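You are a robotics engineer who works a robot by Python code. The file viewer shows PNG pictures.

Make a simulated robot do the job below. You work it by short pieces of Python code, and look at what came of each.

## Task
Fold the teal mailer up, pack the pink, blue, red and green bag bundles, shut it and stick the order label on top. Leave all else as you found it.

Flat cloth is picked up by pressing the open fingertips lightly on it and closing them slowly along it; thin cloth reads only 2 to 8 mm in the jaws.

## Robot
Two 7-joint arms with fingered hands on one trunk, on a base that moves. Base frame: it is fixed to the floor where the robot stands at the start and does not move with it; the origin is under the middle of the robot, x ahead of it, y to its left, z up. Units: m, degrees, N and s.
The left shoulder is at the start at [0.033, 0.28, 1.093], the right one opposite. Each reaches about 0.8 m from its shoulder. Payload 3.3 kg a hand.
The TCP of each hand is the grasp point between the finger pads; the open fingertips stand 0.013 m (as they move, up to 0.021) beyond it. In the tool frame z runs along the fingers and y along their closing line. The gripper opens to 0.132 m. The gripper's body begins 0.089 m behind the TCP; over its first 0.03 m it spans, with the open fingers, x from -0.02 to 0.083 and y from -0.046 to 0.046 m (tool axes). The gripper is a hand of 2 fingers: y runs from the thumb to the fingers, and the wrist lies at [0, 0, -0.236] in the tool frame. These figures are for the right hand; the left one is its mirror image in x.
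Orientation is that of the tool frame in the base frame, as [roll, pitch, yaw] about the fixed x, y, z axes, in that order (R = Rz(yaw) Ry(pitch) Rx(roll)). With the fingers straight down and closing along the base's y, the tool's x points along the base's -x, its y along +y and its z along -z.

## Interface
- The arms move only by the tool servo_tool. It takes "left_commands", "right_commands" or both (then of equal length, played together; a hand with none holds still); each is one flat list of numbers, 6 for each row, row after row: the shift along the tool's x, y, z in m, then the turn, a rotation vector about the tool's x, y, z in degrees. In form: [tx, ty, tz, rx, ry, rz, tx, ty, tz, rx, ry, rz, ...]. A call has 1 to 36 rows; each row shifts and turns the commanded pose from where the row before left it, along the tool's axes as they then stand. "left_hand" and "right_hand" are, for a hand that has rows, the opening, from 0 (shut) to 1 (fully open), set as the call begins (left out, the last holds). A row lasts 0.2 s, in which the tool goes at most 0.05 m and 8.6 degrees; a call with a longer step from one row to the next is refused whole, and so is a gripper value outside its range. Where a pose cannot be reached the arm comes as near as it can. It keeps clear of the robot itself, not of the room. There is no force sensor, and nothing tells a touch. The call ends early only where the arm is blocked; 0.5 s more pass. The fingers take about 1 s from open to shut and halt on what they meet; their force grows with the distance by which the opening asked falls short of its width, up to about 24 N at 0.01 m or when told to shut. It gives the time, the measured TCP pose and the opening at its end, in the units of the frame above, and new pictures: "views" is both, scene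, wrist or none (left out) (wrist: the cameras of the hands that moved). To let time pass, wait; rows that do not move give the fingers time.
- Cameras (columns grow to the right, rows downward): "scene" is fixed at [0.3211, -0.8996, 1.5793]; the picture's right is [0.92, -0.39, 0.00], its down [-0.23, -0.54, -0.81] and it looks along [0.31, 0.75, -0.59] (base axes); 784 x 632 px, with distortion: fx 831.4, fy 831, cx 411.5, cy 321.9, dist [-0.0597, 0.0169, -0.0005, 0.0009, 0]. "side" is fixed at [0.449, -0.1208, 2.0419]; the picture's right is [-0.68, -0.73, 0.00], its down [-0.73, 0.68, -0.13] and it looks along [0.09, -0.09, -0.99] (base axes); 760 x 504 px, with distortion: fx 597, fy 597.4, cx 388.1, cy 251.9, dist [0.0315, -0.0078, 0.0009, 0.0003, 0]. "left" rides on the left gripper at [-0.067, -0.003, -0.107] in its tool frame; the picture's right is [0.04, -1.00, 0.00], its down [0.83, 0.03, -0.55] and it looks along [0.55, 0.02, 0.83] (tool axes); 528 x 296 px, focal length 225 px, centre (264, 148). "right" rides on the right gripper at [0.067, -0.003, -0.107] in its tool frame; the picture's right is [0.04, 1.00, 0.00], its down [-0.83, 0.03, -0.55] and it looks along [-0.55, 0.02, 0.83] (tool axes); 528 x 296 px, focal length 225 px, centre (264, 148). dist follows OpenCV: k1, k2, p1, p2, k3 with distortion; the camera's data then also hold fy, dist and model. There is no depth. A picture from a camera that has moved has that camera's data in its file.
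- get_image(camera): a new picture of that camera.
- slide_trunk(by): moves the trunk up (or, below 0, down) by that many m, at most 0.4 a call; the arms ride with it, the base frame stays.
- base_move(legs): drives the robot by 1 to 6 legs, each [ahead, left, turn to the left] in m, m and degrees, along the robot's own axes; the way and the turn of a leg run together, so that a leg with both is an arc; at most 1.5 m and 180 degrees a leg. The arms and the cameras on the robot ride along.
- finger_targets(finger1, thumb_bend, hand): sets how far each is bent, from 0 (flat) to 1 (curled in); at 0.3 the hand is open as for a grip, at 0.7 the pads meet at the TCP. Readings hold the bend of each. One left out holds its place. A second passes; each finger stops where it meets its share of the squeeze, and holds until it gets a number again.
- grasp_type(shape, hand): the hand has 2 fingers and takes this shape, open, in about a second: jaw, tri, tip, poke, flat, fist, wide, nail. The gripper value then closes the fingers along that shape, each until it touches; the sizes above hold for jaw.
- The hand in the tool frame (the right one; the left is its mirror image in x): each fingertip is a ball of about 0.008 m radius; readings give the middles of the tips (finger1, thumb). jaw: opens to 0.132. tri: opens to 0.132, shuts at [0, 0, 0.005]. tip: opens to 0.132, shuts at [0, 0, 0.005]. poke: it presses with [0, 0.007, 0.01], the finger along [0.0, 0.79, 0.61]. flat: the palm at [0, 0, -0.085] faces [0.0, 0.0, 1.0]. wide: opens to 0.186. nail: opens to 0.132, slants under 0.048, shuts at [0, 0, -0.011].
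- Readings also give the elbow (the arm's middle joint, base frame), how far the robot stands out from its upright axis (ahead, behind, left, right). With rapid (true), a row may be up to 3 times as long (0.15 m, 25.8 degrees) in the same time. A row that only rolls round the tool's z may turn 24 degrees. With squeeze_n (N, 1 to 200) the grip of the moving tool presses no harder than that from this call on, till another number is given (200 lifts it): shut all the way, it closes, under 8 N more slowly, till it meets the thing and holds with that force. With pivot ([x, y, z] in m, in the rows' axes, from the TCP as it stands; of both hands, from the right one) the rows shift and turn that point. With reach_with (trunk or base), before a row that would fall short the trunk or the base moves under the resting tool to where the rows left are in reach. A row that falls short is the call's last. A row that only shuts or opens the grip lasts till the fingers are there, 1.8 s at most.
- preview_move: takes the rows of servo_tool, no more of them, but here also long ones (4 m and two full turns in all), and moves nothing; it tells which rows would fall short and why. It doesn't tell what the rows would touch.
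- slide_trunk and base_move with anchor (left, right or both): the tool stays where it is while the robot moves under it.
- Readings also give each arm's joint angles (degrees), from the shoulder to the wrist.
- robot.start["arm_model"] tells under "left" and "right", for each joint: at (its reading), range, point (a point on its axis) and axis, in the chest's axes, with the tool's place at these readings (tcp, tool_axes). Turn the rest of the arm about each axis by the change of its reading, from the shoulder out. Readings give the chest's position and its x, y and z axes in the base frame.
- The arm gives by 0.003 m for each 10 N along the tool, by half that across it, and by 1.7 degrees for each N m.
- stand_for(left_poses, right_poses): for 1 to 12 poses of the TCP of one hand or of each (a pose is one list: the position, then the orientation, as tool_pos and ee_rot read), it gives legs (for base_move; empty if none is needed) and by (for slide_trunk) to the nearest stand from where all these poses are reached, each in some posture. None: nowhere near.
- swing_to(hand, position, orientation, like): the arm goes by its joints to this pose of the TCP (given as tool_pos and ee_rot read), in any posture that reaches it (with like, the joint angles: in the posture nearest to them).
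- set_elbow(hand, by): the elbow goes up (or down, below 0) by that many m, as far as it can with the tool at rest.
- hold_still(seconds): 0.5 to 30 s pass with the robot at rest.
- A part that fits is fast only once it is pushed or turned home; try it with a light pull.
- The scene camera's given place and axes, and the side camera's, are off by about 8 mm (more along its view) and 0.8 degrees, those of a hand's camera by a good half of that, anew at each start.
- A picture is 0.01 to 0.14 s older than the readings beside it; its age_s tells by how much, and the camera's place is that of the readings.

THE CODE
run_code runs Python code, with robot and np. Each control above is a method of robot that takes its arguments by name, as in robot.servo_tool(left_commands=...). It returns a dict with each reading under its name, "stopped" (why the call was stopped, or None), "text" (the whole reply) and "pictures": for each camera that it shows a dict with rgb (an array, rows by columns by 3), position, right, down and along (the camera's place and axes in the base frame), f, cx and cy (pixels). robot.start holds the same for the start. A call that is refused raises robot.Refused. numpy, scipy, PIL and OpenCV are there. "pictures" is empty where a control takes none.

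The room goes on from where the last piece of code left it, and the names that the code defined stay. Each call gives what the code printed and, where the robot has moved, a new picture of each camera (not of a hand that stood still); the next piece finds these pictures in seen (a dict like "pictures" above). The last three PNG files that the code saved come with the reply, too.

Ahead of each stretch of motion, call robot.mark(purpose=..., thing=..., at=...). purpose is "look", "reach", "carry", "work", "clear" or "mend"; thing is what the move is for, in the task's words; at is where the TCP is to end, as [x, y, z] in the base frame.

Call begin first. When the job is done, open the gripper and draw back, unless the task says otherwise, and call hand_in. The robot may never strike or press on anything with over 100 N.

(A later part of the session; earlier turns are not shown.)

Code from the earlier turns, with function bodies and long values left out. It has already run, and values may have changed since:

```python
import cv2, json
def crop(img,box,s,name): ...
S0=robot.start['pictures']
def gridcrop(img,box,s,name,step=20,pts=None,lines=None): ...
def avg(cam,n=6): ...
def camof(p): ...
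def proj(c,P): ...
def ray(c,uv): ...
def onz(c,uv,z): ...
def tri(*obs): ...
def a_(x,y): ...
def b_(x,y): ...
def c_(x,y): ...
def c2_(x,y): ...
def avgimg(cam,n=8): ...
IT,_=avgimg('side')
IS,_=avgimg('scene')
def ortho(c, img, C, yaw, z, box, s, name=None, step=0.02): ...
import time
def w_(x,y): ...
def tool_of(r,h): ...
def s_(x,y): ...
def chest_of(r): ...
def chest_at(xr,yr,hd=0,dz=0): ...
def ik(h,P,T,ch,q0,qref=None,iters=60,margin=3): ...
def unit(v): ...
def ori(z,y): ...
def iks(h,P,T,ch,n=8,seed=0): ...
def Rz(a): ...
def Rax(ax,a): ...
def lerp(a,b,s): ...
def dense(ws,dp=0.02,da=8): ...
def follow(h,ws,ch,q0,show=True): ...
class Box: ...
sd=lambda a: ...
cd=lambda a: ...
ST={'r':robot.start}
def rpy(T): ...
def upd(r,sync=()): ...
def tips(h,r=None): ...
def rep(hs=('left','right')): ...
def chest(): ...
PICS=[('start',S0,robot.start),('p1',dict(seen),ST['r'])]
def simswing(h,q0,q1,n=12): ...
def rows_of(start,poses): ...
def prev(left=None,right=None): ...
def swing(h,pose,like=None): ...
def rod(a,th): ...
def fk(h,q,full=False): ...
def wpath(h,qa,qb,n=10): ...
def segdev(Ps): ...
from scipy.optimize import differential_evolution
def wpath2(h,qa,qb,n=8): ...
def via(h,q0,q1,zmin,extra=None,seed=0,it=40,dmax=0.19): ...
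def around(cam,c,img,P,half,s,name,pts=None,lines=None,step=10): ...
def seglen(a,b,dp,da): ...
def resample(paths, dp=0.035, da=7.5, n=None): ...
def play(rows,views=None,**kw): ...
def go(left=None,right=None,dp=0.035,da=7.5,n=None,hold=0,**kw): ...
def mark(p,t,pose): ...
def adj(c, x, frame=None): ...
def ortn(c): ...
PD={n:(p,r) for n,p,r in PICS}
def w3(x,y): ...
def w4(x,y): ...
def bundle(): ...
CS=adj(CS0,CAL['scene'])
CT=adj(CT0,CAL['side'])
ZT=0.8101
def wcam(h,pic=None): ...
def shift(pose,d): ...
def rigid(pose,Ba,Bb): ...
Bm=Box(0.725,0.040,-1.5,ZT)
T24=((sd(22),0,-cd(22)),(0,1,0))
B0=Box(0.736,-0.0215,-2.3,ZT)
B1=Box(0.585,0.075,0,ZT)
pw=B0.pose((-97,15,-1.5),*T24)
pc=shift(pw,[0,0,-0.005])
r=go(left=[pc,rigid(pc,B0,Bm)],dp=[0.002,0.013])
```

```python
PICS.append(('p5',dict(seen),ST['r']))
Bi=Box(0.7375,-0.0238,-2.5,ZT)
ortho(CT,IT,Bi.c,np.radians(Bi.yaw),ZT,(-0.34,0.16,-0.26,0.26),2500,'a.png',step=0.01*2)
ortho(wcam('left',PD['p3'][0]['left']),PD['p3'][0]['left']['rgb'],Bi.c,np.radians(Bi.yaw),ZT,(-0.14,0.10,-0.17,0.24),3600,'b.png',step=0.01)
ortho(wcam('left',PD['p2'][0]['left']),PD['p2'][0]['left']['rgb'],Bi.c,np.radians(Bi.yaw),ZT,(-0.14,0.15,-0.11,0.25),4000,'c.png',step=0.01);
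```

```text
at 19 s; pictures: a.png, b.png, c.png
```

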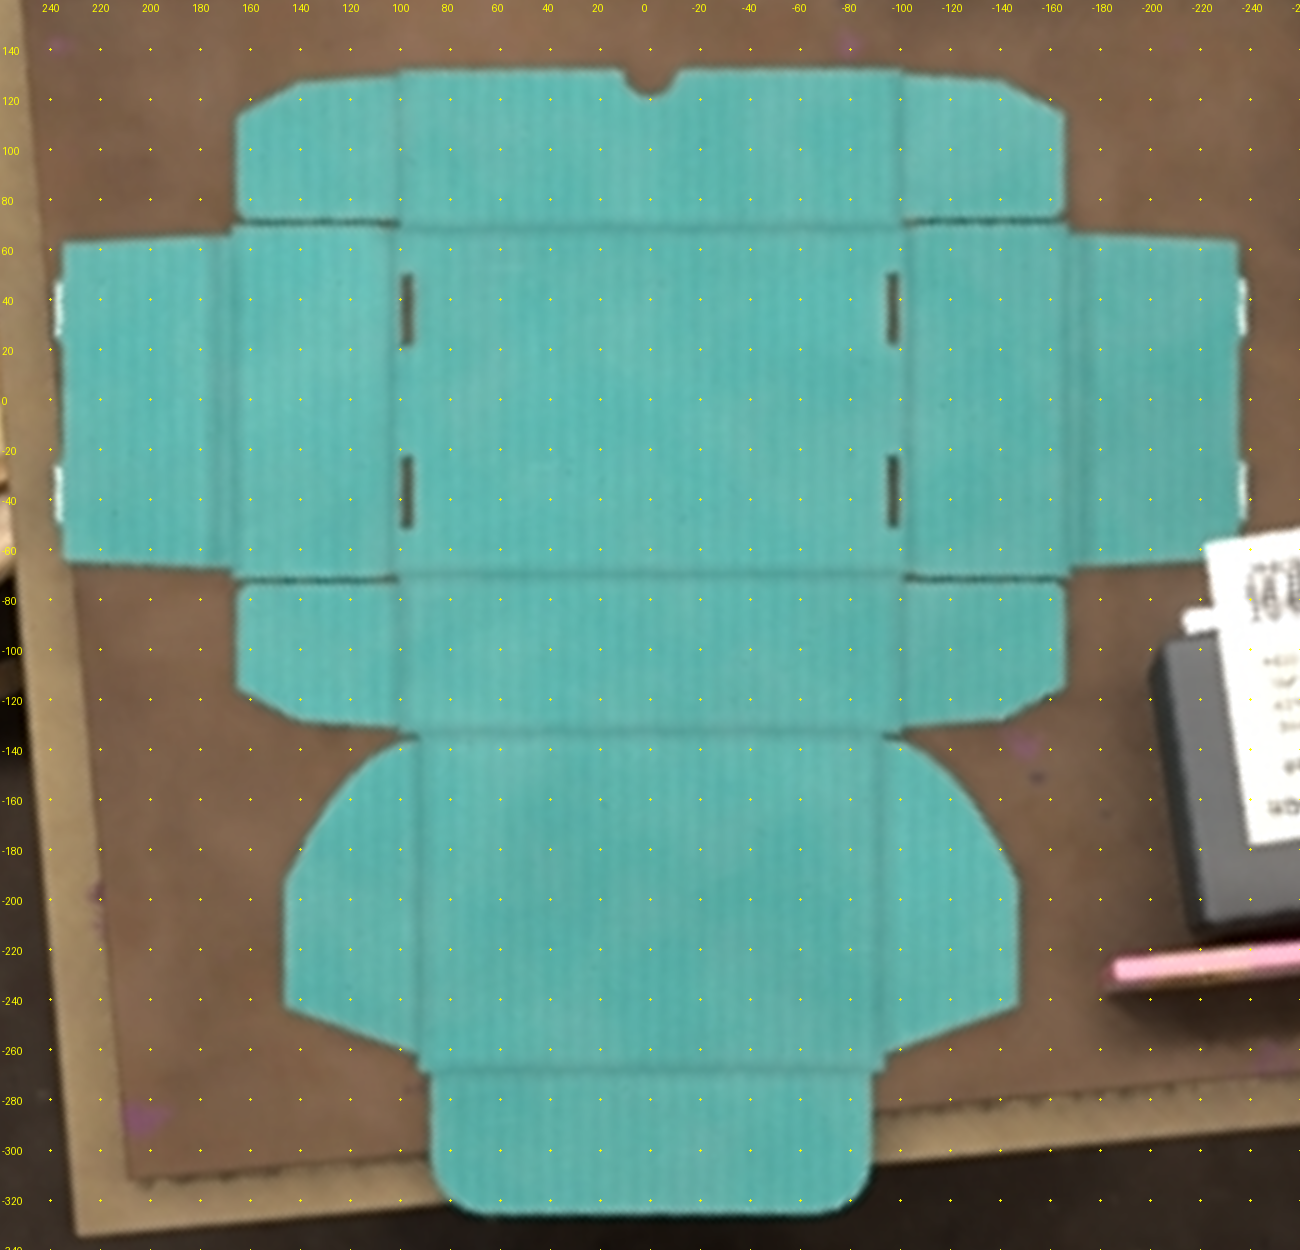

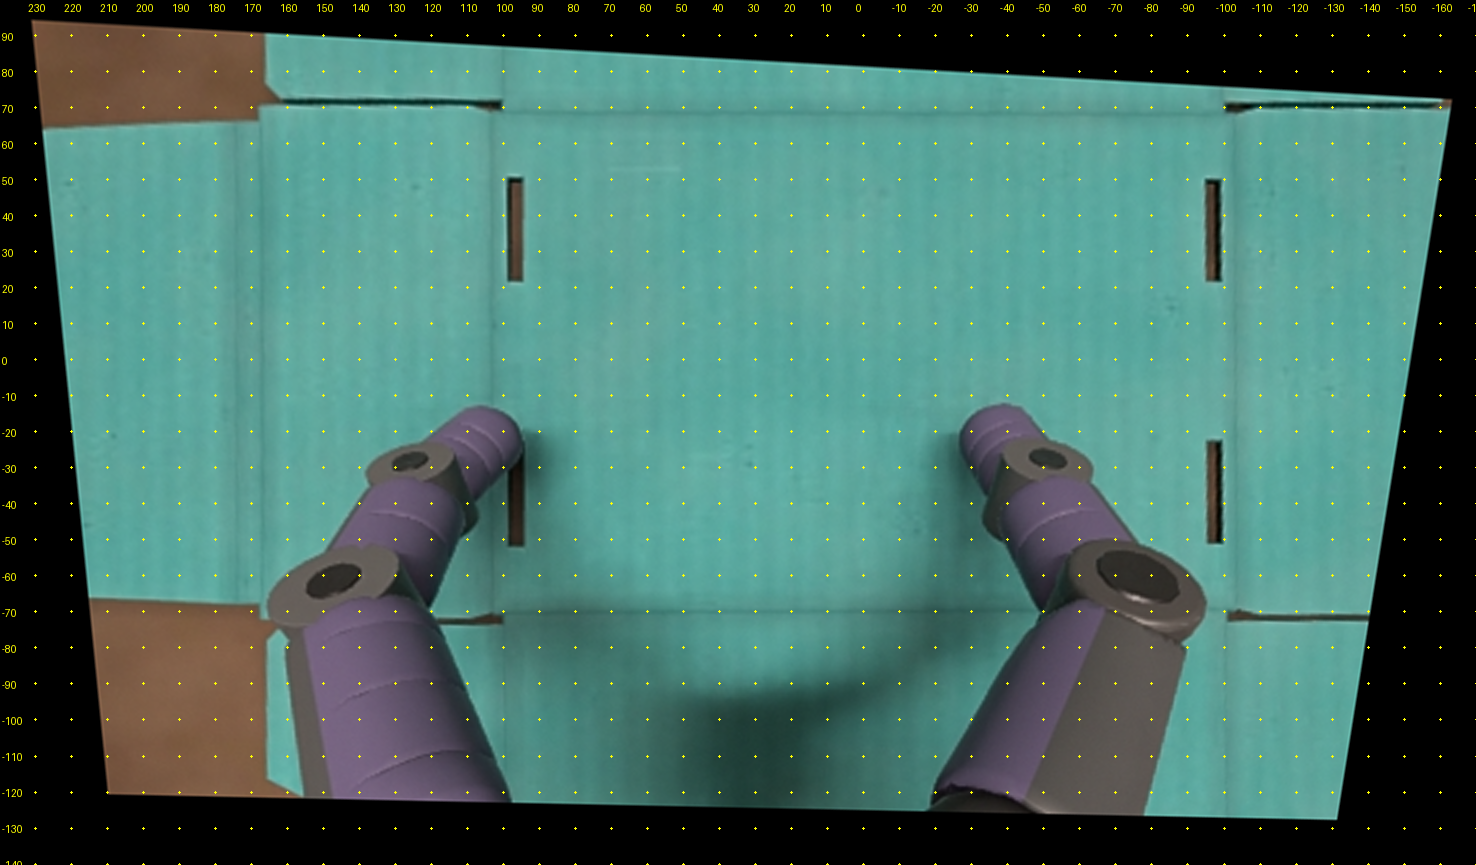

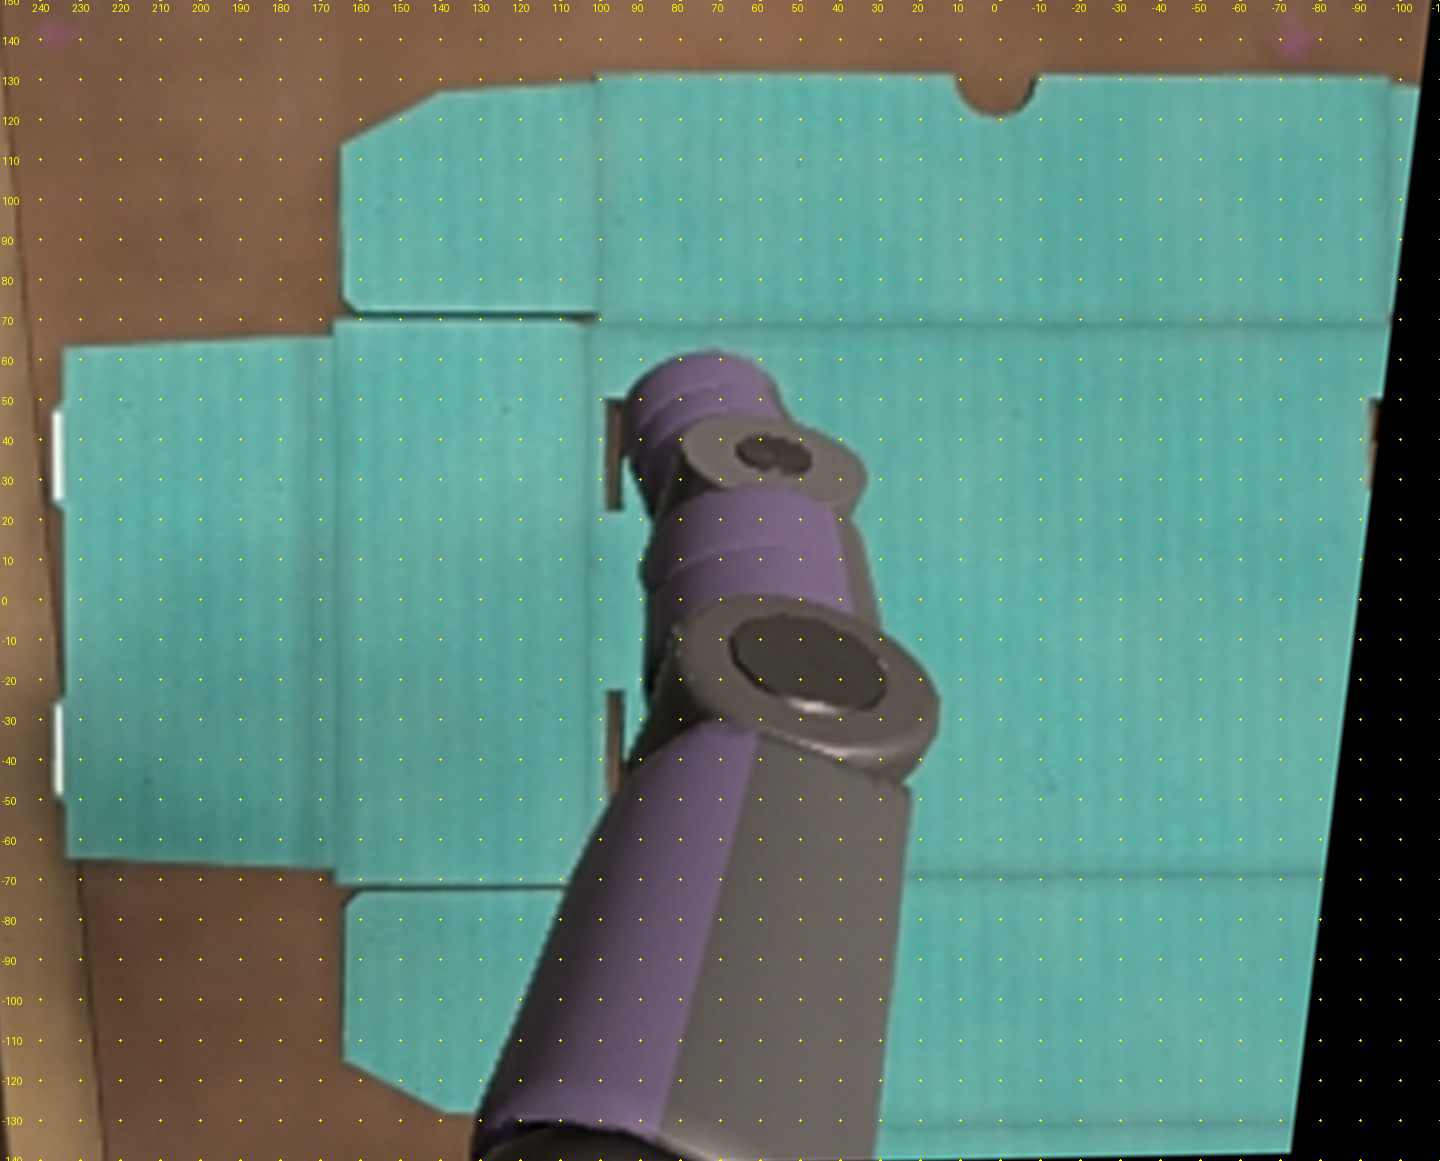

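```python
ANG0=dict(F=0,B=0,lid=0,tuck=0,dL=0,dR=0,eFL=0,eFR=0,eBL=0,eBR=0,sL=0,sR=0,tL=0,tR=0,iL=0,iR=0)
def hinge(p,ax,a):
    R=rod(np.array(ax,float),np.radians(a));M=np.eye(4);M[:3,:3]=R;p=np.array(p,float);M[:3,3]=p-R@p;return M
def frames(A):
    M={'base':np.eye(4)};h=-0.75
    M['F']=hinge((69,0,h),(0,-1,0),A['F']);M['B']=hinge((-69,0,h),(0,1,0),A['B'])
    M['lid']=M['B']@hinge((-133,0,h),(0,1,0),A['lid']);M['tuck']=M['lid']@hinge((-267,0,h),(0,1,0),A['tuck'])
    for n,s in (('L',1),('R',-1)):
        M['d'+n]=M['lid']@hinge((0,92.5*s,h),(s,0,0),A['d'+n])
        M['eF'+n]=M['F']@hinge((0,100.5*s,h),(s,0,0),A['eF'+n]);M['eB'+n]=M['B']@hinge((0,100.5*s,h),(s,0,0),A['eB'+n])
        M['s'+n]=hinge((0,103*s,h),(s,0,0),A['s'+n]);M['t'+n]=M['s'+n]@hinge((0,167*s,h),(s,0,0),A['t'+n]);M['i'+n]=M['t'+n]@hinge((0,173.5*s,h),(s,0,0),A['i'+n])
    return M
POLY={'base':[(69,103),(69,-103),(-69,-103),(-69,103)],
 'F':[(69,100.5),(132,100.5),(132,11),(125,8),(121.5,0),(125,-8),(132,-11),(132,-100.5),(69,-100.5)],'B':[(-69,100.5),(-133,100.5),(-133,-100.5),(-69,-100.5)],
 'lid':[(-133,92.5),(-267,92.5),(-267,-92.5),(-133,-92.5)],
 'tuck':[(-267,88),(-303,88),(-314,85),(-322,77),(-325.5,66),(-325.5,-66),(-322,-77),(-314,-85),(-303,-88),(-267,-88)]}
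for n,s in (('L',1),('R',-1)):
    POLY['d'+n]=[(u,v*s) for u,v in [(-136,92.5),(-137,100),(-143,111),(-153,122),(-171,135),(-193,146.5),(-242,146.5),(-261,92.5)]]
    POLY['eF'+n]=[(u,v*s) for u,v in [(72.3,100.5),(72.3,161),(76,165.5),(114,165.5),(127.5,140),(130,100.5)]]
    POLY['eB'+n]=[(-u,v*s) for u,v in [(72.3,100.5),(72.3,161),(76,165.5),(114,165.5),(127.5,140),(130,100.5)]]
    POLY['s'+n]=[(71,103*s),(71,167*s),(-71,167*s),(-71,103*s)]
    POLY['t'+n]=[(67,167*s),(67,173.5*s),(-67,173.5*s),(-67,167*s)]
    POLY['i'+n]=[(67,173.5*s),(64,235*s),(-64,235*s),(-67,173.5*s)]
def mpt(B,M,k,u,v,w=0): q=M[k]@np.array([u,v,w,1.]);return B.p(*q[:3])
def polys(B,A):
    M=frames(A);out={}
    for k,P in POLY.items():
        q=np.array([[u,v,0,1.] for u,v in P])@M[k].T;out[k]=B.c+q[:,:3]@B.R.T/1000
    return out
def pj(c,P):
    q=(P-c['pos'])@c['R'].T;z=np.maximum(q[:,2],0.01);x=q[:,0]/z;y=q[:,1]/z;k=c['dist'];r2=x*x+y*y
    f=1+k[0]*r2+k[1]*r2*r2;xd=x*f+2*k[2]*x*y+k[3]*(r2+2*x*x);yd=y*f+k[2]*(r2+2*y*y)+2*k[3]*x*y
    return np.column_stack([c['K'][0,0]*xd+c['K'][0,2],c['K'][1,1]*yd+c['K'][1,2]])
def tealness(img):
    f=img.astype(float)+4;R,G,Bc=f[...,0],f[...,1],f[...,2]
    t=(G-R)/(G+R);teal=np.clip((t-0.06)/0.1,0,1)*(Bc<G*1.12)*(Bc>G*0.7)
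    brown=np.clip((-t-0.05)/0.04,0,1)*(Bc<G)
    return teal,brown
BG={'scene':IS,'side':IT}
def evidence(cam,img):
    teal,brown=tealness(img)
    if cam in BG:
        t0,_=tealness(BG[cam]);same=np.abs(cv2.GaussianBlur(img,(3,3),0).astype(int)-cv2.GaussianBlur(BG[cam],(3,3),0)).max(2)<14
        f=img.astype(float);dark=f[...,0]<150
        bg=np.maximum(brown*dark,(same&(t0<0.1))*1.0*(teal<0.1))
        bg=bg*(1-FG[cam])
    else: bg=brown
    return teal-bg   # + blank, - background, 0 unknown
FG={'scene':np.zeros(IS.shape[:2]),'side':np.zeros(IT.shape[:2])}
cv2.fillPoly(FG['scene'],[np.array([(314,428),(324,426),(346,463),(425,434),(458,434),(492,478),(556,463),(556,430),(564,420),(645,505),(640,632),(360,632),(316,500)])],1)
cv2.fillPoly(FG['side'],[np.array([(357,209),(385,179),(450,220),(458,230),(400,288),(364,232)])],1)
def silcost(B,A,ev):
    P=polys(B,A);c=0
    for cam,E,wt in ev:
        m=np.zeros(E.shape,np.uint8)
        for k,p in P.items(): cv2.fillPoly(m,[np.round((pj(cam,p)*3+1)*8).astype(np.int32)],1,shift=3)
        c-=wt*E[m>0].sum()/9
    return c
def getev(cams=('scene','side'),pics=None):
    pics=pics or seen;ev=[]
    for n in cams:
        c={'scene':CS,'side':CT}.get(n) or wcam(n,pics[n])
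        E=evidence(n,pics[n]['rgb']).astype(np.float32);ev.append((c,cv2.resize(E,None,fx=3,fy=3,interpolation=cv2.INTER_LINEAR),1 if n in BG else 0.3))
    return ev
def fit(B,A,free=(),pose=True,cams=('scene','side'),pics=None,step=6):
    ev=getev(cams,pics);A=dict(A);names=(['x','y','yaw'] if pose else [])+list(free)
    x=np.array(([B.c[0]*1000,B.c[1]*1000,B.yaw*3] if pose else [])+[A[k] for k in free],float)
    def un(x):
        Bb=Box(x[0]/1000,x[1]/1000,x[2]/3,B.c[2]) if pose else B
        Aa=dict(A);Aa.update({k:v for k,v in zip(free,x[3 if pose else 0:])});return Bb,Aa
    f=lambda x:silcost(*un(x),ev);best=f(x);s=step
    while s>0.2:
        imp=False
        for i in range(len(x)):
            for d in (s,-s):
                while True:
                    y=x.copy();y[i]+=d;v=f(y)
                    if v<best-1e-6: x,best,imp=y,v,True
                    else: break
        if not imp: s/=2
    Bb,Aa=un(x);print('box',Bb.c[:2].round(4),round(Bb.yaw,2),{k:round(float(Aa[k]),1) for k in free});return Bb,Aa
def show(cam,B,A,name,s=None,pad=25,pics=None,wire=True,box=None,pts=None):
    pics=pics or seen;c={'scene':CS,'side':CT}.get(cam) or wcam(cam,pics[cam]);img=pics[cam]['rgb']
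    L=[pj(c,np.vstack([p,p[:1]])) for p in polys(B,A).values()];al=np.vstack(L)
    if box is None:
        box=(int(max(0,al[:,0].min()-pad)),int(max(0,al[:,1].min()-pad)),int(min(img.shape[1],al[:,0].max()+pad)),int(min(img.shape[0],al[:,1].max()+pad))) if cam in BG else (0,0,528,296)
    s=s or min(1300/(box[2]-box[0]),1100/(box[3]-box[1]))
    gridcrop(img,box,s,name,lines=L if wire else None,pts=None if pts is None else pj(c,np.atleast_2d(pts)))
t0=time.time()
fit(Bi,ANG0,pics=S0)
BX,AN=fit(Box(0.725,0.01,-2,ZT),ANG0);print(time.time()-t0)
show('side',BX,AN,'a.png');show('scene',BX,AN,'b.png');show('left',BX,AN,'c.png')
```

```text
box [ 0.7371 -0.0246] -2.38 {}
box [0.7318 0.0032] -1.75 {}
1.7527828216552734
at 19 s; pictures: a.png, b.png, c.png
```

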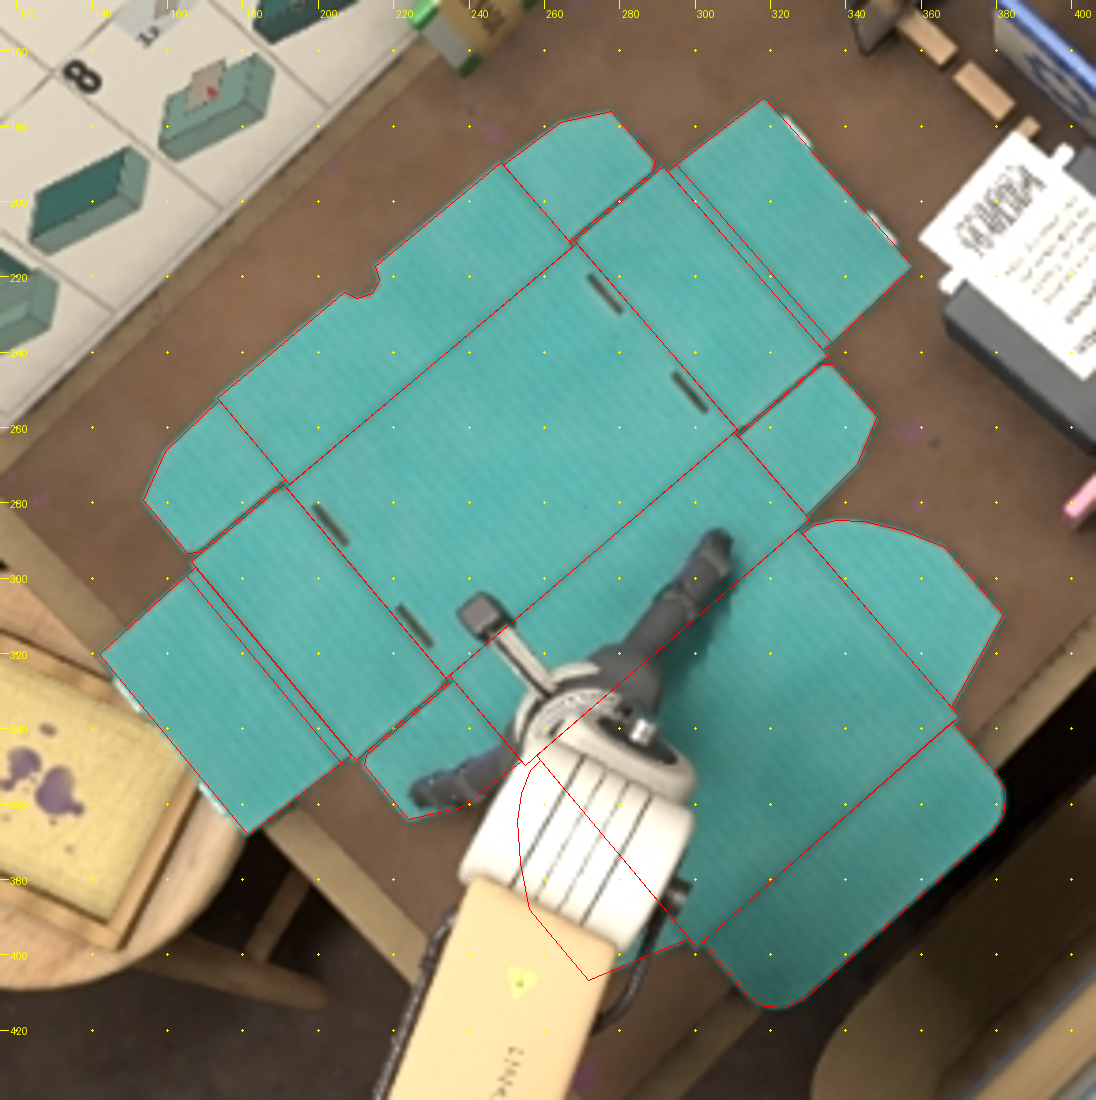

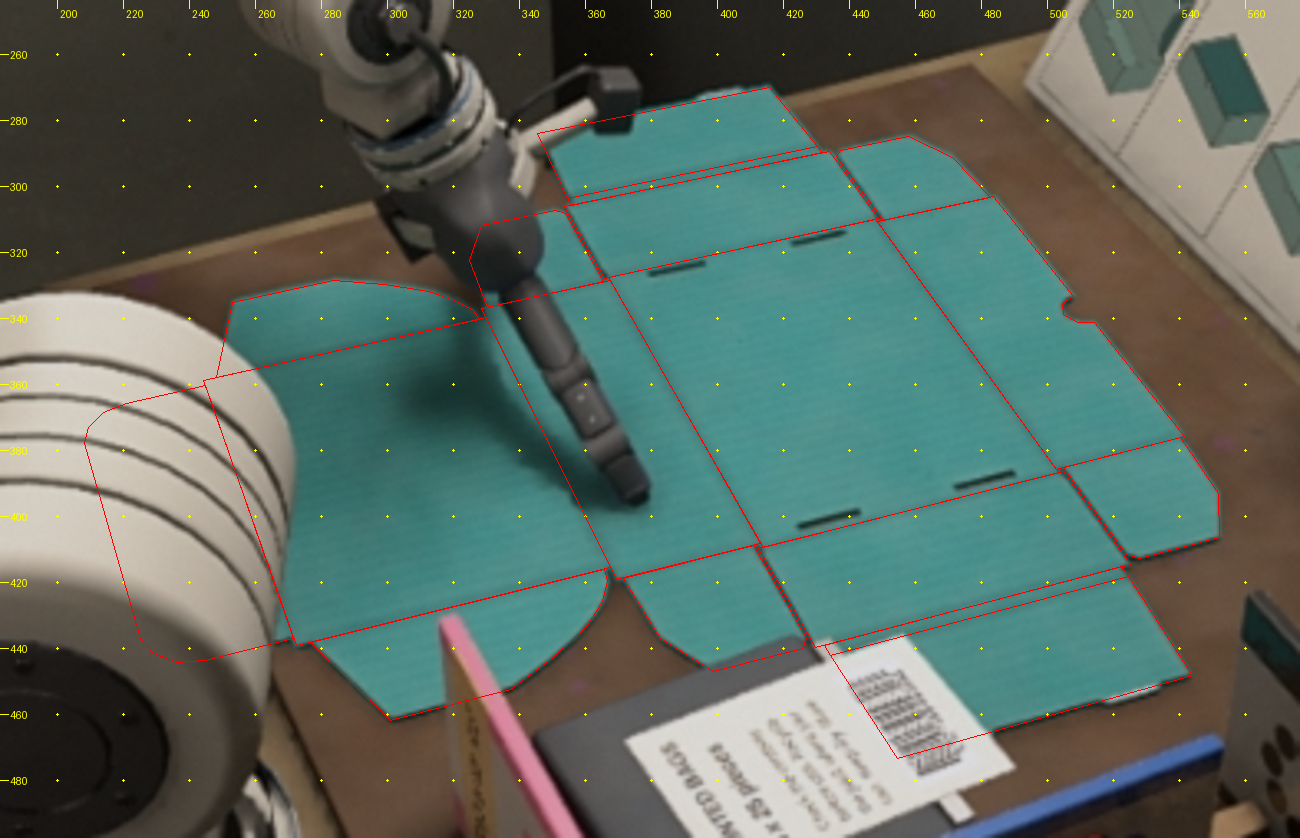

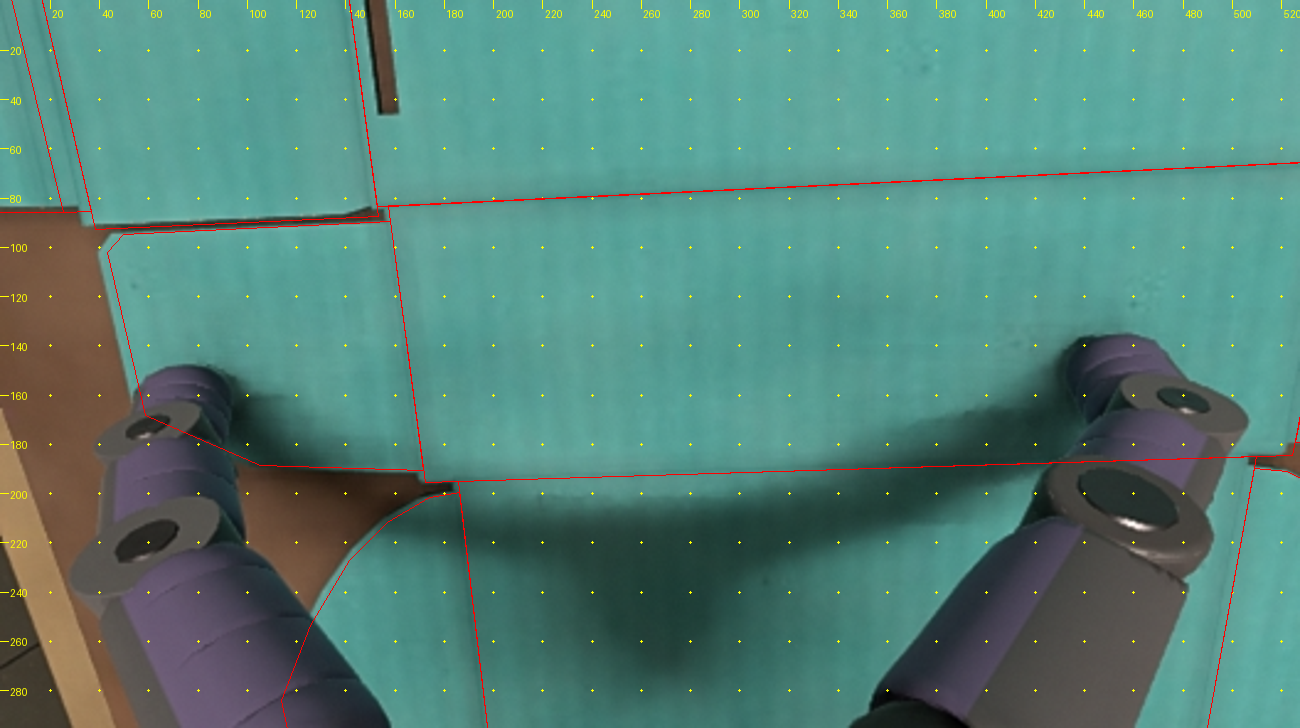

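```python
NL=tri((CT,(276,459)),(CS,(195,330.3)))[0];print('NL',NL)
NR=onz(CT,c_(1523,908),0.80);print('NR',NR,'NL@.8',onz(CT,(276,459),0.8))
print('mat NR',onz(CT,c_(1472,895),0.8085),'mat NL',onz(CS,(210.7,331),0.8085),'matFL',onz(CT,(113.2,275.4),0.8085),onz(wcam('left',PD['p2'][0]['left']),w4(173,177),0.8085))
ortho(CT,IT,np.array([0,0,0]),0,0.883,(0.44,0.76,-0.42,-0.14),4000,'a.png',step=0.02)
ch=chest()
BX=Box(0.7318,0.0035,-1.7,ZT)
zR=(sd(45),cd(45),0)
pre=BX.pose((-352,-65,2),zR,(0,0,1));pin=BX.pose((-310,-35,18),zR,(0,0,1))
for q,pts in iks('right',*pre,ch,n=14): print(q.round(0),pts[3],pts[5])
B2=Box(0.505,0.075,0,ZT);ch2=chest_at(-0.05,0.07)
def about(pose,B,uw,ang):
    c=B.p(uw[0],0,uw[1]);R=Rax(B.d(0,1,0),ang);return (c+R@(pose[0]-c),R@pose[1])
pin2=rigid(pin,BX,B2)
ws=[pin2]+[about(pin2,B2,(-69,0),a) for a in (20,40,60,75)]+[B2.pose((-85,-10,45),(0.75,0.5,-0.4),(0.5,0,1)),B2.pose((-55,-10,45),(0.7,0.5,-0.5),(0.5,0,1))]
for q,pts in iks('right',*pin2,ch2,n=6): print(q.round(0));follow('right',ws,ch2,q)
```

```text
NL [0.4134 0.2201 0.799 ]
NR [ 0.448  -0.4808  0.8   ] NL@.8 [0.4129 0.2199 0.8   ]
mat NR [ 0.4665 -0.4666  0.8085] mat NL [0.4356 0.1952 0.8085] matFL [0.9139 0.2206 0.8085] [0.914  0.221  0.8085]
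[-30.  27. -36. 129.   1.   3.  -1.] [ 0.0146 -0.3987  0.856 ] [ 0.206  -0.2132  0.8121]
[-39.  10. -15. 129. -25.   3.  -5.] [-0.0298 -0.3249  0.8596] [ 0.206  -0.2132  0.8121]
[ -3.  42. -78. 128.  38.   2.   3.] [ 0.1241 -0.4549  0.8556] [ 0.206  -0.2132  0.8121]
[-31.  29. -44. 132.   5.   1.  -6.]
    0 [0.195 0.04  0.828] [-29.  30. -46. 132.   8.   1.  -6.] err 0.0000 elbow [-0.14 -0.34  0.86]
    1 [0.216 0.04  0.909] [-29.  19. -33. 141.  -9. -18.  13.] err 0.0835 elbow [-0.14 -0.29  0.84]
    2 [0.263 0.04  0.979] [ 144.   30. -131.  141.   -9.  -20.  166.] err 0.1126 elbow [ 0.17 -0.33  1.28]
    3 [0.331 0.04  1.028] [ 88.  30. -44. 126. -81.  -4. 169.] err 0.0546 elbow [ 0.25 -0.34  1.09]
    4 [0.391 0.04  1.048] [106.  30. -68.  98. -68.  16. 165.] err 0.0064 elbow [ 0.24 -0.33  1.16]
    5 [0.42  0.065 0.855] [ 62.  29. -87. 120.   2. -61.  84.] err 0.0000 elbow [ 0.22 -0.32  0.95]
    6 [0.45  0.065 0.855] [ 61.  24. -68. 112. -36. -55. 104.] err 0.0000 elbow [ 0.22 -0.31  0.95]
at 19 s; pictures: a.png
```

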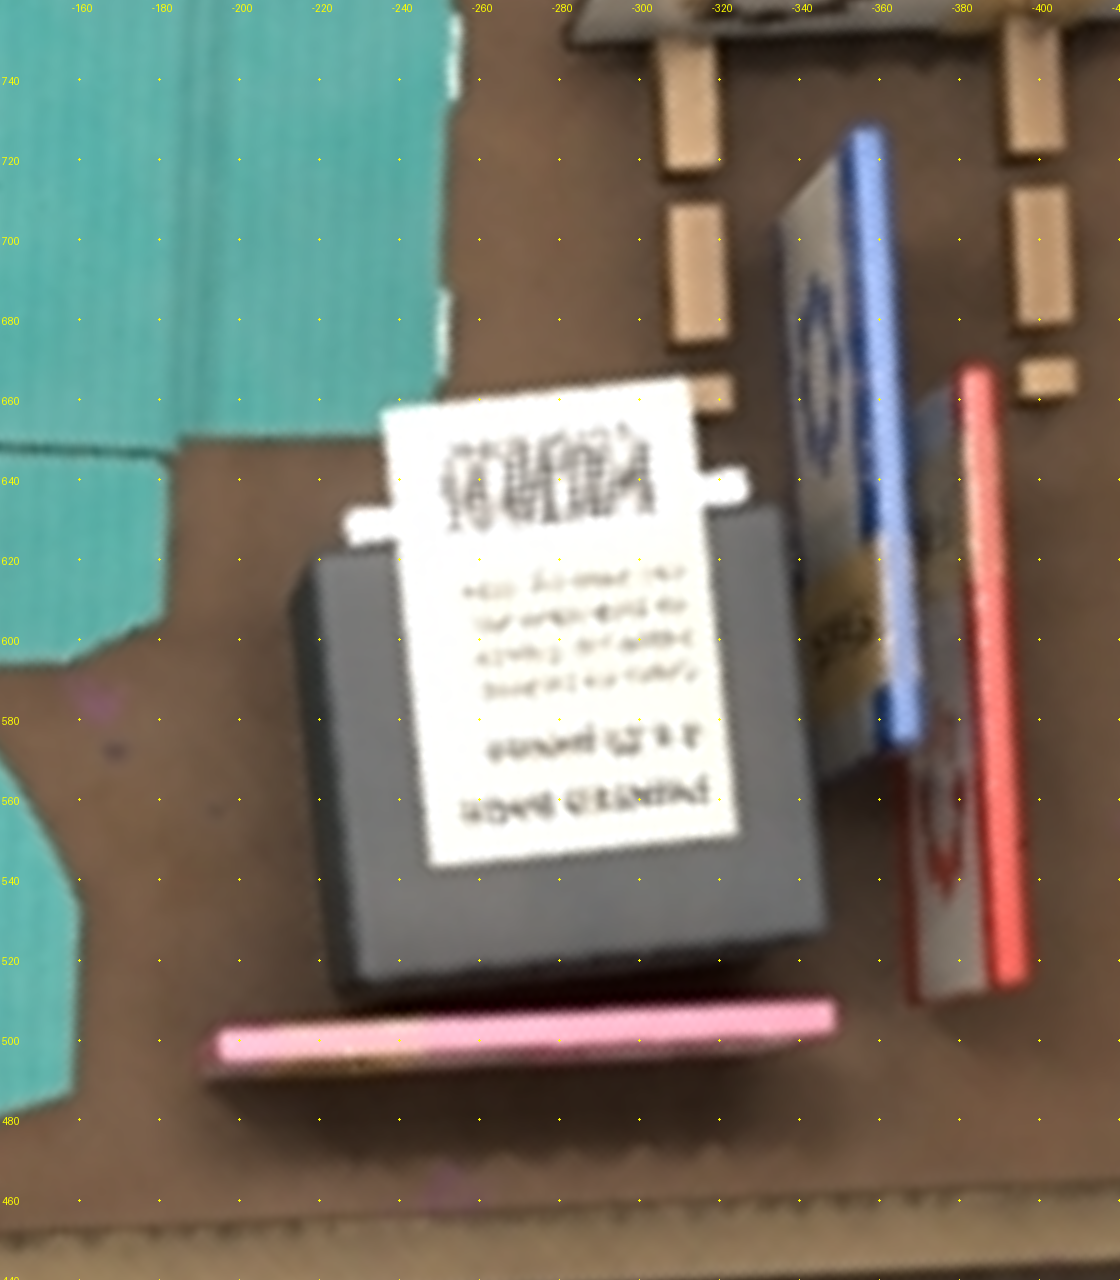

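```python
q0=np.array(ST['r']['right_joint angles'])
pre=BX.pose((-385,-105,4),zR,(0,0,1))
qR,e,_=ik('right',*pre,chest(),[-20,38,-55,128,15,3,0],qref=[-20,38,-55,128,15,3,0]);print(qR,e)
def wpath3(h,qa,qb,n=8):
    cp,cR=chest();o=[fk(h,qa+(qb-qa)*s,True) for s in np.linspace(0,1,n+1)]
    return np.array([cp+cR@a[0] for a in o]),np.array([cR@a[1][:,2] for a in o]),np.array([cp+cR@a[2][5] for a in o])
def boxdist(P,lo,hi): return np.linalg.norm(np.maximum(0,np.maximum(np.array(lo)-P,P-np.array(hi))),axis=1)
def cost(x):
    qm=np.r_[x,(q0[6]+qR[6])/2];c=0
    for k,(Ps,Z,W) in enumerate((wpath3('right',q0,qm),wpath3('right',qm,qR))):
        d,s=segdev(Ps);c+=np.linalg.norm(np.diff(Ps,axis=0),axis=1).sum()+0.25*np.linalg.norm(np.diff(Z,axis=0),axis=1).sum()+20*max(0,d-0.18)+20*max(0,s-0.035)
        for Q in (Ps[:-1] if k else Ps,W):
            c+=20*np.maximum(0,0.07-boxdist(Q,(0.43,-0.48,0),(1.2,0.22,0.92))).sum()+20*np.maximum(0,0.06-boxdist(Q,(-0.1,-0.17,0),(0.22,0.17,1.3))).sum()*(Q is not W or k==0)
    return c+0.001*(np.abs(qm-q0).sum()+np.abs(qm-qR).sum())
rr=differential_evolution(cost,[(-30,150),(8,110),(-100,100),(8,130),(-75,75),(-100,100)],maxiter=60,popsize=10,seed=1,polish=False)
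qm=np.r_[rr.x,(q0[6]+qR[6])/2];print(qm,rr.fun,segdev(wpath('right',q0,qm)),segdev(wpath('right',qm,qR)))
simswing('right',q0,qm,6);simswing('right',qm,qR,6)
```

```text
[-28.1175  45.1736 -52.5284 132.1476  21.7207  11.154    1.25  ] 4.896939095242228e-16
[ -5.8865   9.0152   0.1427 129.9871  37.9815  99.1076  35.675 ] 4.09072050664953 (np.float64(0.17934008728273174), np.float64(0.033380374969663285)) (np.float64(0.1525784114602896), np.float64(0.0))
0.0 [ 0.34 -0.57  1.07] z [ 0.  0. -1.] wrist [ 0.34 -0.57  1.31] elb [ 0.27 -0.35  1.35]
0.17 [ 0.21 -0.58  1.04] z [-0.58  0.04 -0.82] wrist [ 0.35 -0.59  1.23] elb [ 0.37 -0.35  1.27]
0.33 [ 0.14 -0.55  1.1 ] z [-0.91  0.14 -0.4 ] wrist [ 0.35 -0.58  1.19] elb [ 0.42 -0.35  1.15]
0.5 [ 0.14 -0.49  1.17] z [-0.97  0.25  0.03] wrist [ 0.37 -0.55  1.16] elb [ 0.42 -0.35  1.03]
0.67 [ 0.2  -0.41  1.19] z [-0.88  0.33  0.34] wrist [ 0.41 -0.49  1.1 ] elb [ 0.37 -0.34  0.91]
0.83 [ 0.23 -0.35  1.14] z [-0.76  0.32  0.56] wrist [ 0.41 -0.42  1.01] elb [ 0.26 -0.33  0.83]
1.0 [ 0.21 -0.3   1.09] z [-0.61  0.2   0.76] wrist [ 0.36 -0.35  0.91] elb [ 0.13 -0.33  0.8 ]
0.0 [ 0.21 -0.3   1.09] z [-0.61  0.2   0.76] wrist [ 0.36 -0.35  0.91] elb [ 0.13 -0.33  0.8 ]
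0.17 [ 0.26 -0.31  1.12] z [-0.37  0.07  0.93] wrist [ 0.35 -0.32  0.9 ] elb [ 0.11 -0.35  0.81]
0.33 [ 0.33 -0.29  1.11] z [-0.03  0.05  1.  ] wrist [ 0.33 -0.3   0.88] elb [ 0.09 -0.38  0.82]
0.5 [ 0.38 -0.25  1.08] z [0.33 0.14 0.94] wrist [ 0.31 -0.28  0.86] elb [ 0.08 -0.4   0.83]
0.67 [ 0.41 -0.19  1.01] z [0.62 0.31 0.73] wrist [ 0.27 -0.26  0.84] elb [ 0.06 -0.43  0.85]
0.83 [ 0.4  -0.13  0.92] z [0.76 0.51 0.39] wrist [ 0.22 -0.25  0.82] elb [ 0.05 -0.45  0.87]
1.0 [ 0.34 -0.09  0.81] z [0.73 0.69 0.  ] wrist [ 0.17 -0.25  0.81] elb [ 0.04 -0.47  0.89]
at 19 s; pictures: none, as the robot has not moved
```

```python
ch=chest()
pre=BX.pose((-352,-65,2),zR,(0,0,1))
for P,z in (([0.26,-0.60,0.78],(0.35,0.45,-0.8)),([0.28,-0.62,0.74],(0.45,0.2,-0.85)),([0.30,-0.55,0.74],(0.55,0.35,-0.75))):
    z=unit(z);ax=np.cross(unit(BX.d(*zR)),z);T=Rax(ax,np.degrees(np.arcsin(np.linalg.norm(ax))) if z@BX.d(*zR)>0 else 90)@pre[1]
    v=(np.array(P),T);print(P,z,T[:,2])
    for q,pts in iks('right',*v,ch,n=10):
        if q[2]<30:
            print('  ',q.round(0),pts[3].round(2),segdev(wpath('right',q0,q)));follow('right',[v,pre],ch,q)
```

```text
[0.26, -0.6, 0.78] [ 0.3563  0.4581 -0.8144] [ 0.3563  0.4581 -0.8144]
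   [  0. 113. -92.  84.  43.  52.  70.] [ 0.15 -0.56  1.18] (np.float64(0.4301684410807816), np.float64(0.0))
    0 [ 0.26 -0.6   0.78] [  1. 113. -92.  84.  42.  52.  69.] err 0.0000 elbow [ 0.15 -0.56  1.18]
    1 [ 0.378 -0.051  0.812] [ -6.  41. -74. 129.  35.   2.   3.] err 0.0000 elbow [ 0.11 -0.45  0.86]
[0.28, -0.62, 0.74] [ 0.4581  0.2036 -0.8653] [ 0.4581  0.2036 -0.8653]
   [  84.  122. -110.   94.  -42.   26.   32.] [ 0.01 -0.54  1.1 ] (np.float64(0.5986389644238148), np.float64(0.0))
    0 [ 0.28 -0.62  0.74] [  82.  122. -109.   95.  -39.   27.   33.] err 0.0000 elbow [ 0.02 -0.54  1.11]
    1 [ 0.378 -0.051  0.812] [ -5.  42. -75. 129.  36.   2.   3.] err 0.0000 elbow [ 0.12 -0.45  0.86]
[0.3, -0.55, 0.74] [ 0.5535  0.3522 -0.7547] [ 0.5535  0.3522 -0.7547]
   [  96.  127. -118.  101.  -42.   29.   30.] [-0.01 -0.53  1.07] (np.float64(0.6071662202942012), np.float64(0.0))
    0 [ 0.3  -0.55  0.74] [  93.  126. -118.  101.  -39.   29.   31.] err 0.0000 elbow [-0.01 -0.53  1.08]
    1 [ 0.378 -0.051  0.812] [ -5.  42. -76. 129.  36.   2.   3.] err 0.0000 elbow [ 0.12 -0.45  0.86]
at 19 s; pictures: none, as the robot has not moved
```

```python
def viapose(P,z):
    z=unit(z);z0=unit(BX.d(*zR));ax=np.cross(z0,z);return (np.array(P),Rax(ax,np.degrees(np.arccos(z@z0)))@pre[1])
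for P,z in (([0.28,-0.62,0.70],(0.45,0.1,-0.85)),([0.32,-0.60,0.68],(0.5,0.0,-0.85)),([0.33,-0.66,0.72],(0.55,-0.1,-0.8))):
    v=viapose(P,z);print(P,z)
    for qr in ([0,55,-20,70,0,-30,20],[30,60,-60,70,0,0,20],[20,40,20,70,0,0,20]):
        q,e,pts=ik('right',*v,ch,qr,qref=qr);print('  ',q.round(0),round(e,4),pts[3].round(2),np.round(segdev(wpath('right',q0,q)),2))
```

```text
[0.28, -0.62, 0.7] (0.45, 0.1, -0.85)
   [-63.  49.  62.  93. -62.   6.  22.] 0.0 [-0.01 -0.52  1.01] [0.32 0.  ]
   [  26.  110. -103.   99.   18.   18.   59.] 0.0 [ 0.11 -0.56  1.16] [0.5 0. ]
   [-57.  47.  64.  92. -68.   3.  19.] 0.0 [-0.01 -0.51  0.99] [0.32 0.  ]
[0.32, -0.6, 0.68] (0.5, 0.0, -0.85)
   [-60.  48.  52. 103. -50.  -6.  32.] 0.0 [-0.01 -0.51  0.99] [0.32 0.  ]
   [ 20. 106. -96. 105.  19.   1.  63.] 0.0 [ 0.13 -0.57  1.14] [0.5 0. ]
   [-52.  44.  55. 102. -58.  -9.  28.] 0.0 [-0.01 -0.5   0.97] [0.32 0.  ]
[0.33, -0.66, 0.72] (0.55, -0.1, -0.8)
   [-57.  47.  62.  97. -54.  -5.  32.] 0.0 [-0.   -0.51  0.99] [0.33 0.  ]
   [  29.  110. -100.  101.   19.    4.   69.] 0.0 [ 0.11 -0.56  1.16] [0.52 0.  ]
   [-50.  45.  64.  96. -61.  -9.  29.] 0.0 [ 0.   -0.51  0.97] [0.32 0.  ]
at 19 s; pictures: none, as the robot has not moved
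```

```python
v=viapose([0.30,-0.66,0.72],(0.5,-0.15,-0.8))
qv,e,pts=ik('right',*v,ch,[-45,48,50,95,-50,-10,30],qref=[-45,48,50,95,-50,-10,30]);print(qv,e)
follow('right',[v,lerp(v,pre,0.5),pre],ch,qv)
robot.mark(purpose='reach',thing='teal mailer',at=pre[0].tolist())
try:
    r=swing('right',v,qv);rep()
except robot.Refused as e: print('REF',e)
```

```text
[-57.6853  42.3255  65.1078 101.7743 -57.3239 -10.2189  31.5602] 4.7581568659276785e-16
    0 [ 0.3  -0.66  0.72] [-50.  40.  68. 100. -66. -14.  28.] err 0.0000 elbow [-0.02 -0.49  0.96]
    1 [ 0.339 -0.356  0.766] [-49.  10.  56. 139. -63.   2.  31.] err 0.0000 elbow [-0.07 -0.35  0.91]
    2 [ 0.378 -0.051  0.812] [-31.  26. -35. 129.  -0.   3.  -2.] err 0.0022 elbow [ 0.01 -0.4   0.86]
left [0.6288 0.057  0.8059]  dev mm [ 0.4 -0.5  2.3] deg [ 0.3 -0.2  0. ] gap 0.1857 q [98.8, -2.1, -98.9, 68.6, -75.7, -12.7, -111.0] tips [[0.0002, 0.1037, -0.0136], [0.0002, -0.1016, -0.0153]]
right [ 0.2993 -0.6608  0.7202]  dev mm [-0.7 -0.8  0.2] deg [-0.1 -0.   0.2] gap 0.1318 q [-52.2, 40.3, 66.8, 101.2, -62.8, -12.7, 29.0] tips [[0.0001, 0.0738, 0.005], [-0.0004, -0.0735, 0.0045]]
at 25 s; pictures: scene, right, left, side
```

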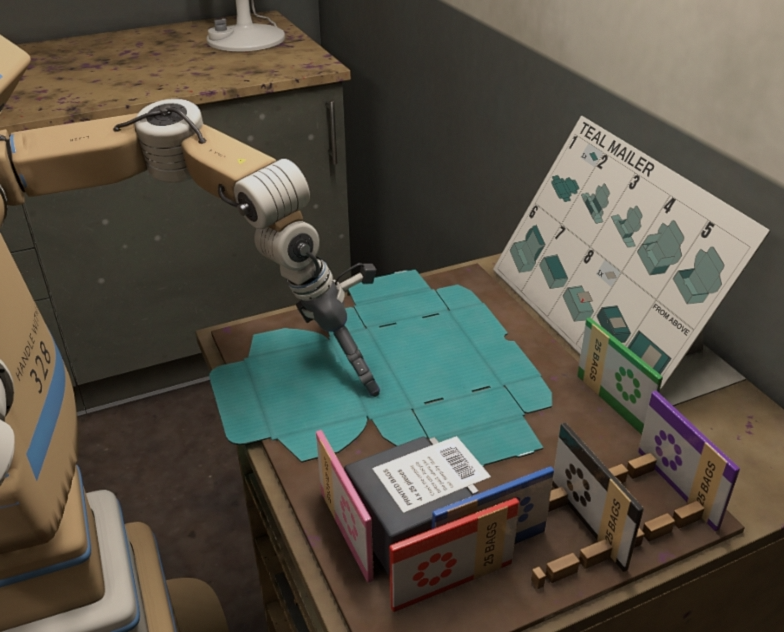

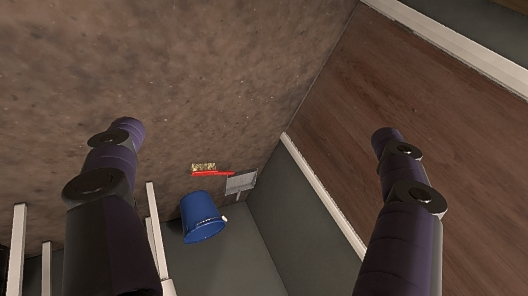

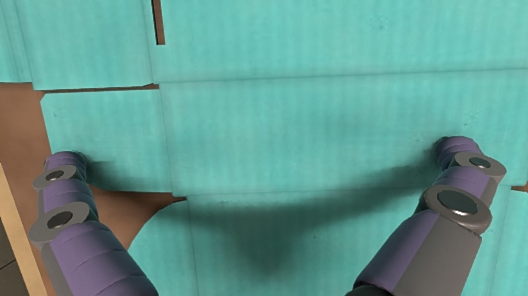

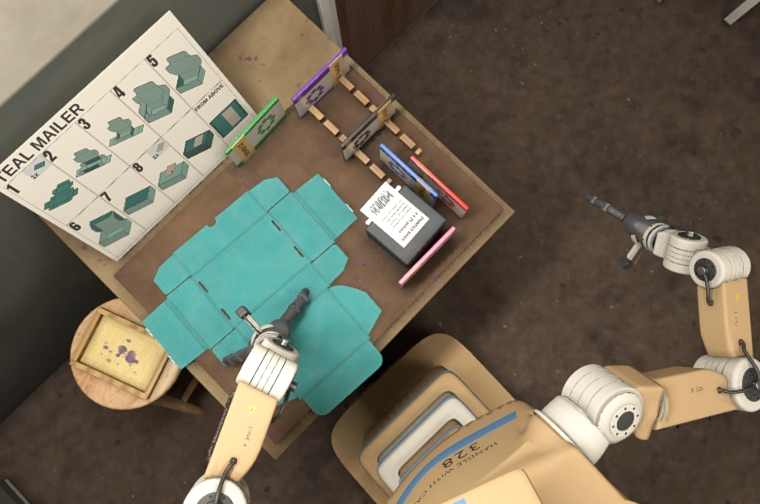

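```python
print([onz(CT,(440,424),z).round(3) for z in (0.8,0.9,1.0,1.1)],[onz(CS,(76,430),z).round(3) for z in (0.7,0.8,0.9)])
mid=lerp(v,pre,0.5);mid=(np.array([0.345,-0.36,0.745]),mid[1])
pre=BX.pose((-352,-62,6),zR,(0,0,1))
under=BX.pose((-327,-38,6),zR,(0,0,1))
pin=BX.pose((-308,-30,22),zR,(0,0,1))
follow('right',[v,mid,pre,under,pin],chest(),ST['r']['right_joint angles'])
prev(right=[mid,pre,under,pin,shift(pin,[-0.03,0.04,0])]);print(under[0],pin[0])
```

```text
[array([ 0.239, -0.066,  0.8  ]), array([ 0.256, -0.07 ,  0.9  ]), array([ 0.273, -0.075,  1.   ]), array([ 0.29 , -0.079,  1.1  ])] [array([0.204, 0.169, 0.7  ]), array([0.217, 0.049, 0.8  ]), array([ 0.231, -0.072,  0.9  ])]
    0 [ 0.3  -0.66  0.72] [-48.  39.  69. 100. -67. -15.  28.] err 0.0000 elbow [-0.01 -0.49  0.95]
    1 [ 0.345 -0.36   0.745] [-47.  10.  52. 134. -62.   1.  26.] err 0.0000 elbow [-0.06 -0.35  0.9 ]
    2 [ 0.378 -0.048  0.816] [-39.  10. -16. 130. -25.   2.  -5.] err 0.0000 elbow [-0.03 -0.32  0.86]
    3 [ 0.404 -0.025  0.816] [-31.  11. -24. 127. -17.  -3.  -5.] err 0.0000 elbow [ 0.   -0.32  0.84]
    4 [ 0.423 -0.017  0.832] [-25.  13. -29. 128. -12.  -8.  -2.] err 0.0000 elbow [ 0.03 -0.33  0.83]
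every row is in reach
right fingertips at the last pose, as now bent (base frame): [[0.397, 0.026, 0.906], [0.397, 0.026, 0.758]]
[ 0.4038 -0.0248  0.8161] [ 0.423  -0.0173  0.8321]
at 25 s; pictures: scene, side
```

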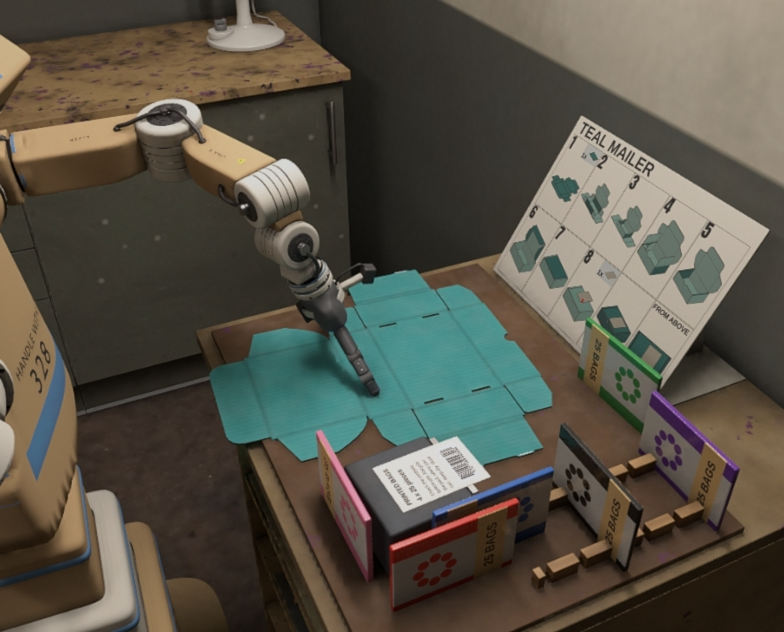

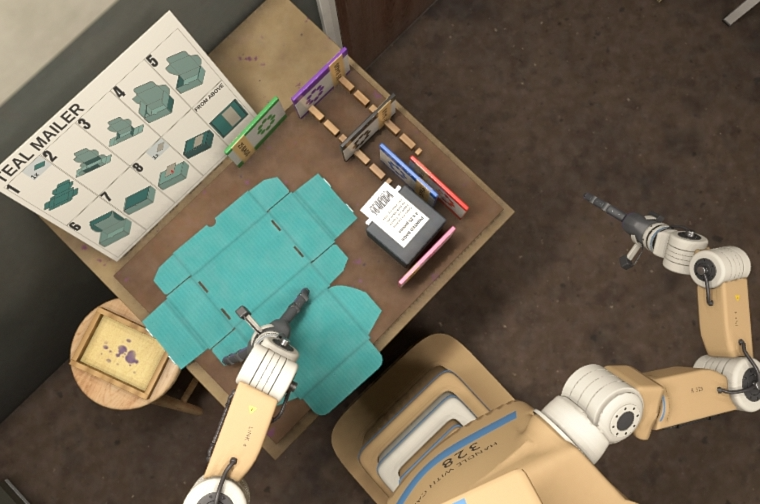

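```python
mark('reach','teal mailer',pin)
r=go(right=[mid,pre],dp=0.04,right_hand=0.3);rep()
tp=tips('right');print(tp)
```

```text
left [0.6278 0.0575 0.8071]  dev mm [-0.6 -0.   3.5] deg [ 0.6 -0.1  0.1] gap 0.1855 q [99.0, -2.6, -98.9, 68.2, -76.0, -12.6, -111.0] tips [[-0.0001, 0.1018, -0.0126], [0.0002, -0.1016, -0.0153]]
right [ 0.3784 -0.0498  0.8176]  dev mm [ 0.3 -1.8  1.5] deg [ 0.  -0.   0.2] gap 0.0394 q [-40.8, -8.3, 2.2, 129.1, -50.6, 0.3, -7.4] tips [[0.0002, 0.0271, 0.0052], [0.0002, -0.0281, 0.004]]
[[ 0.382  -0.0461  0.8447]
 [ 0.3812 -0.0469  0.7895]]
at 30 s; pictures: scene, right, side
```

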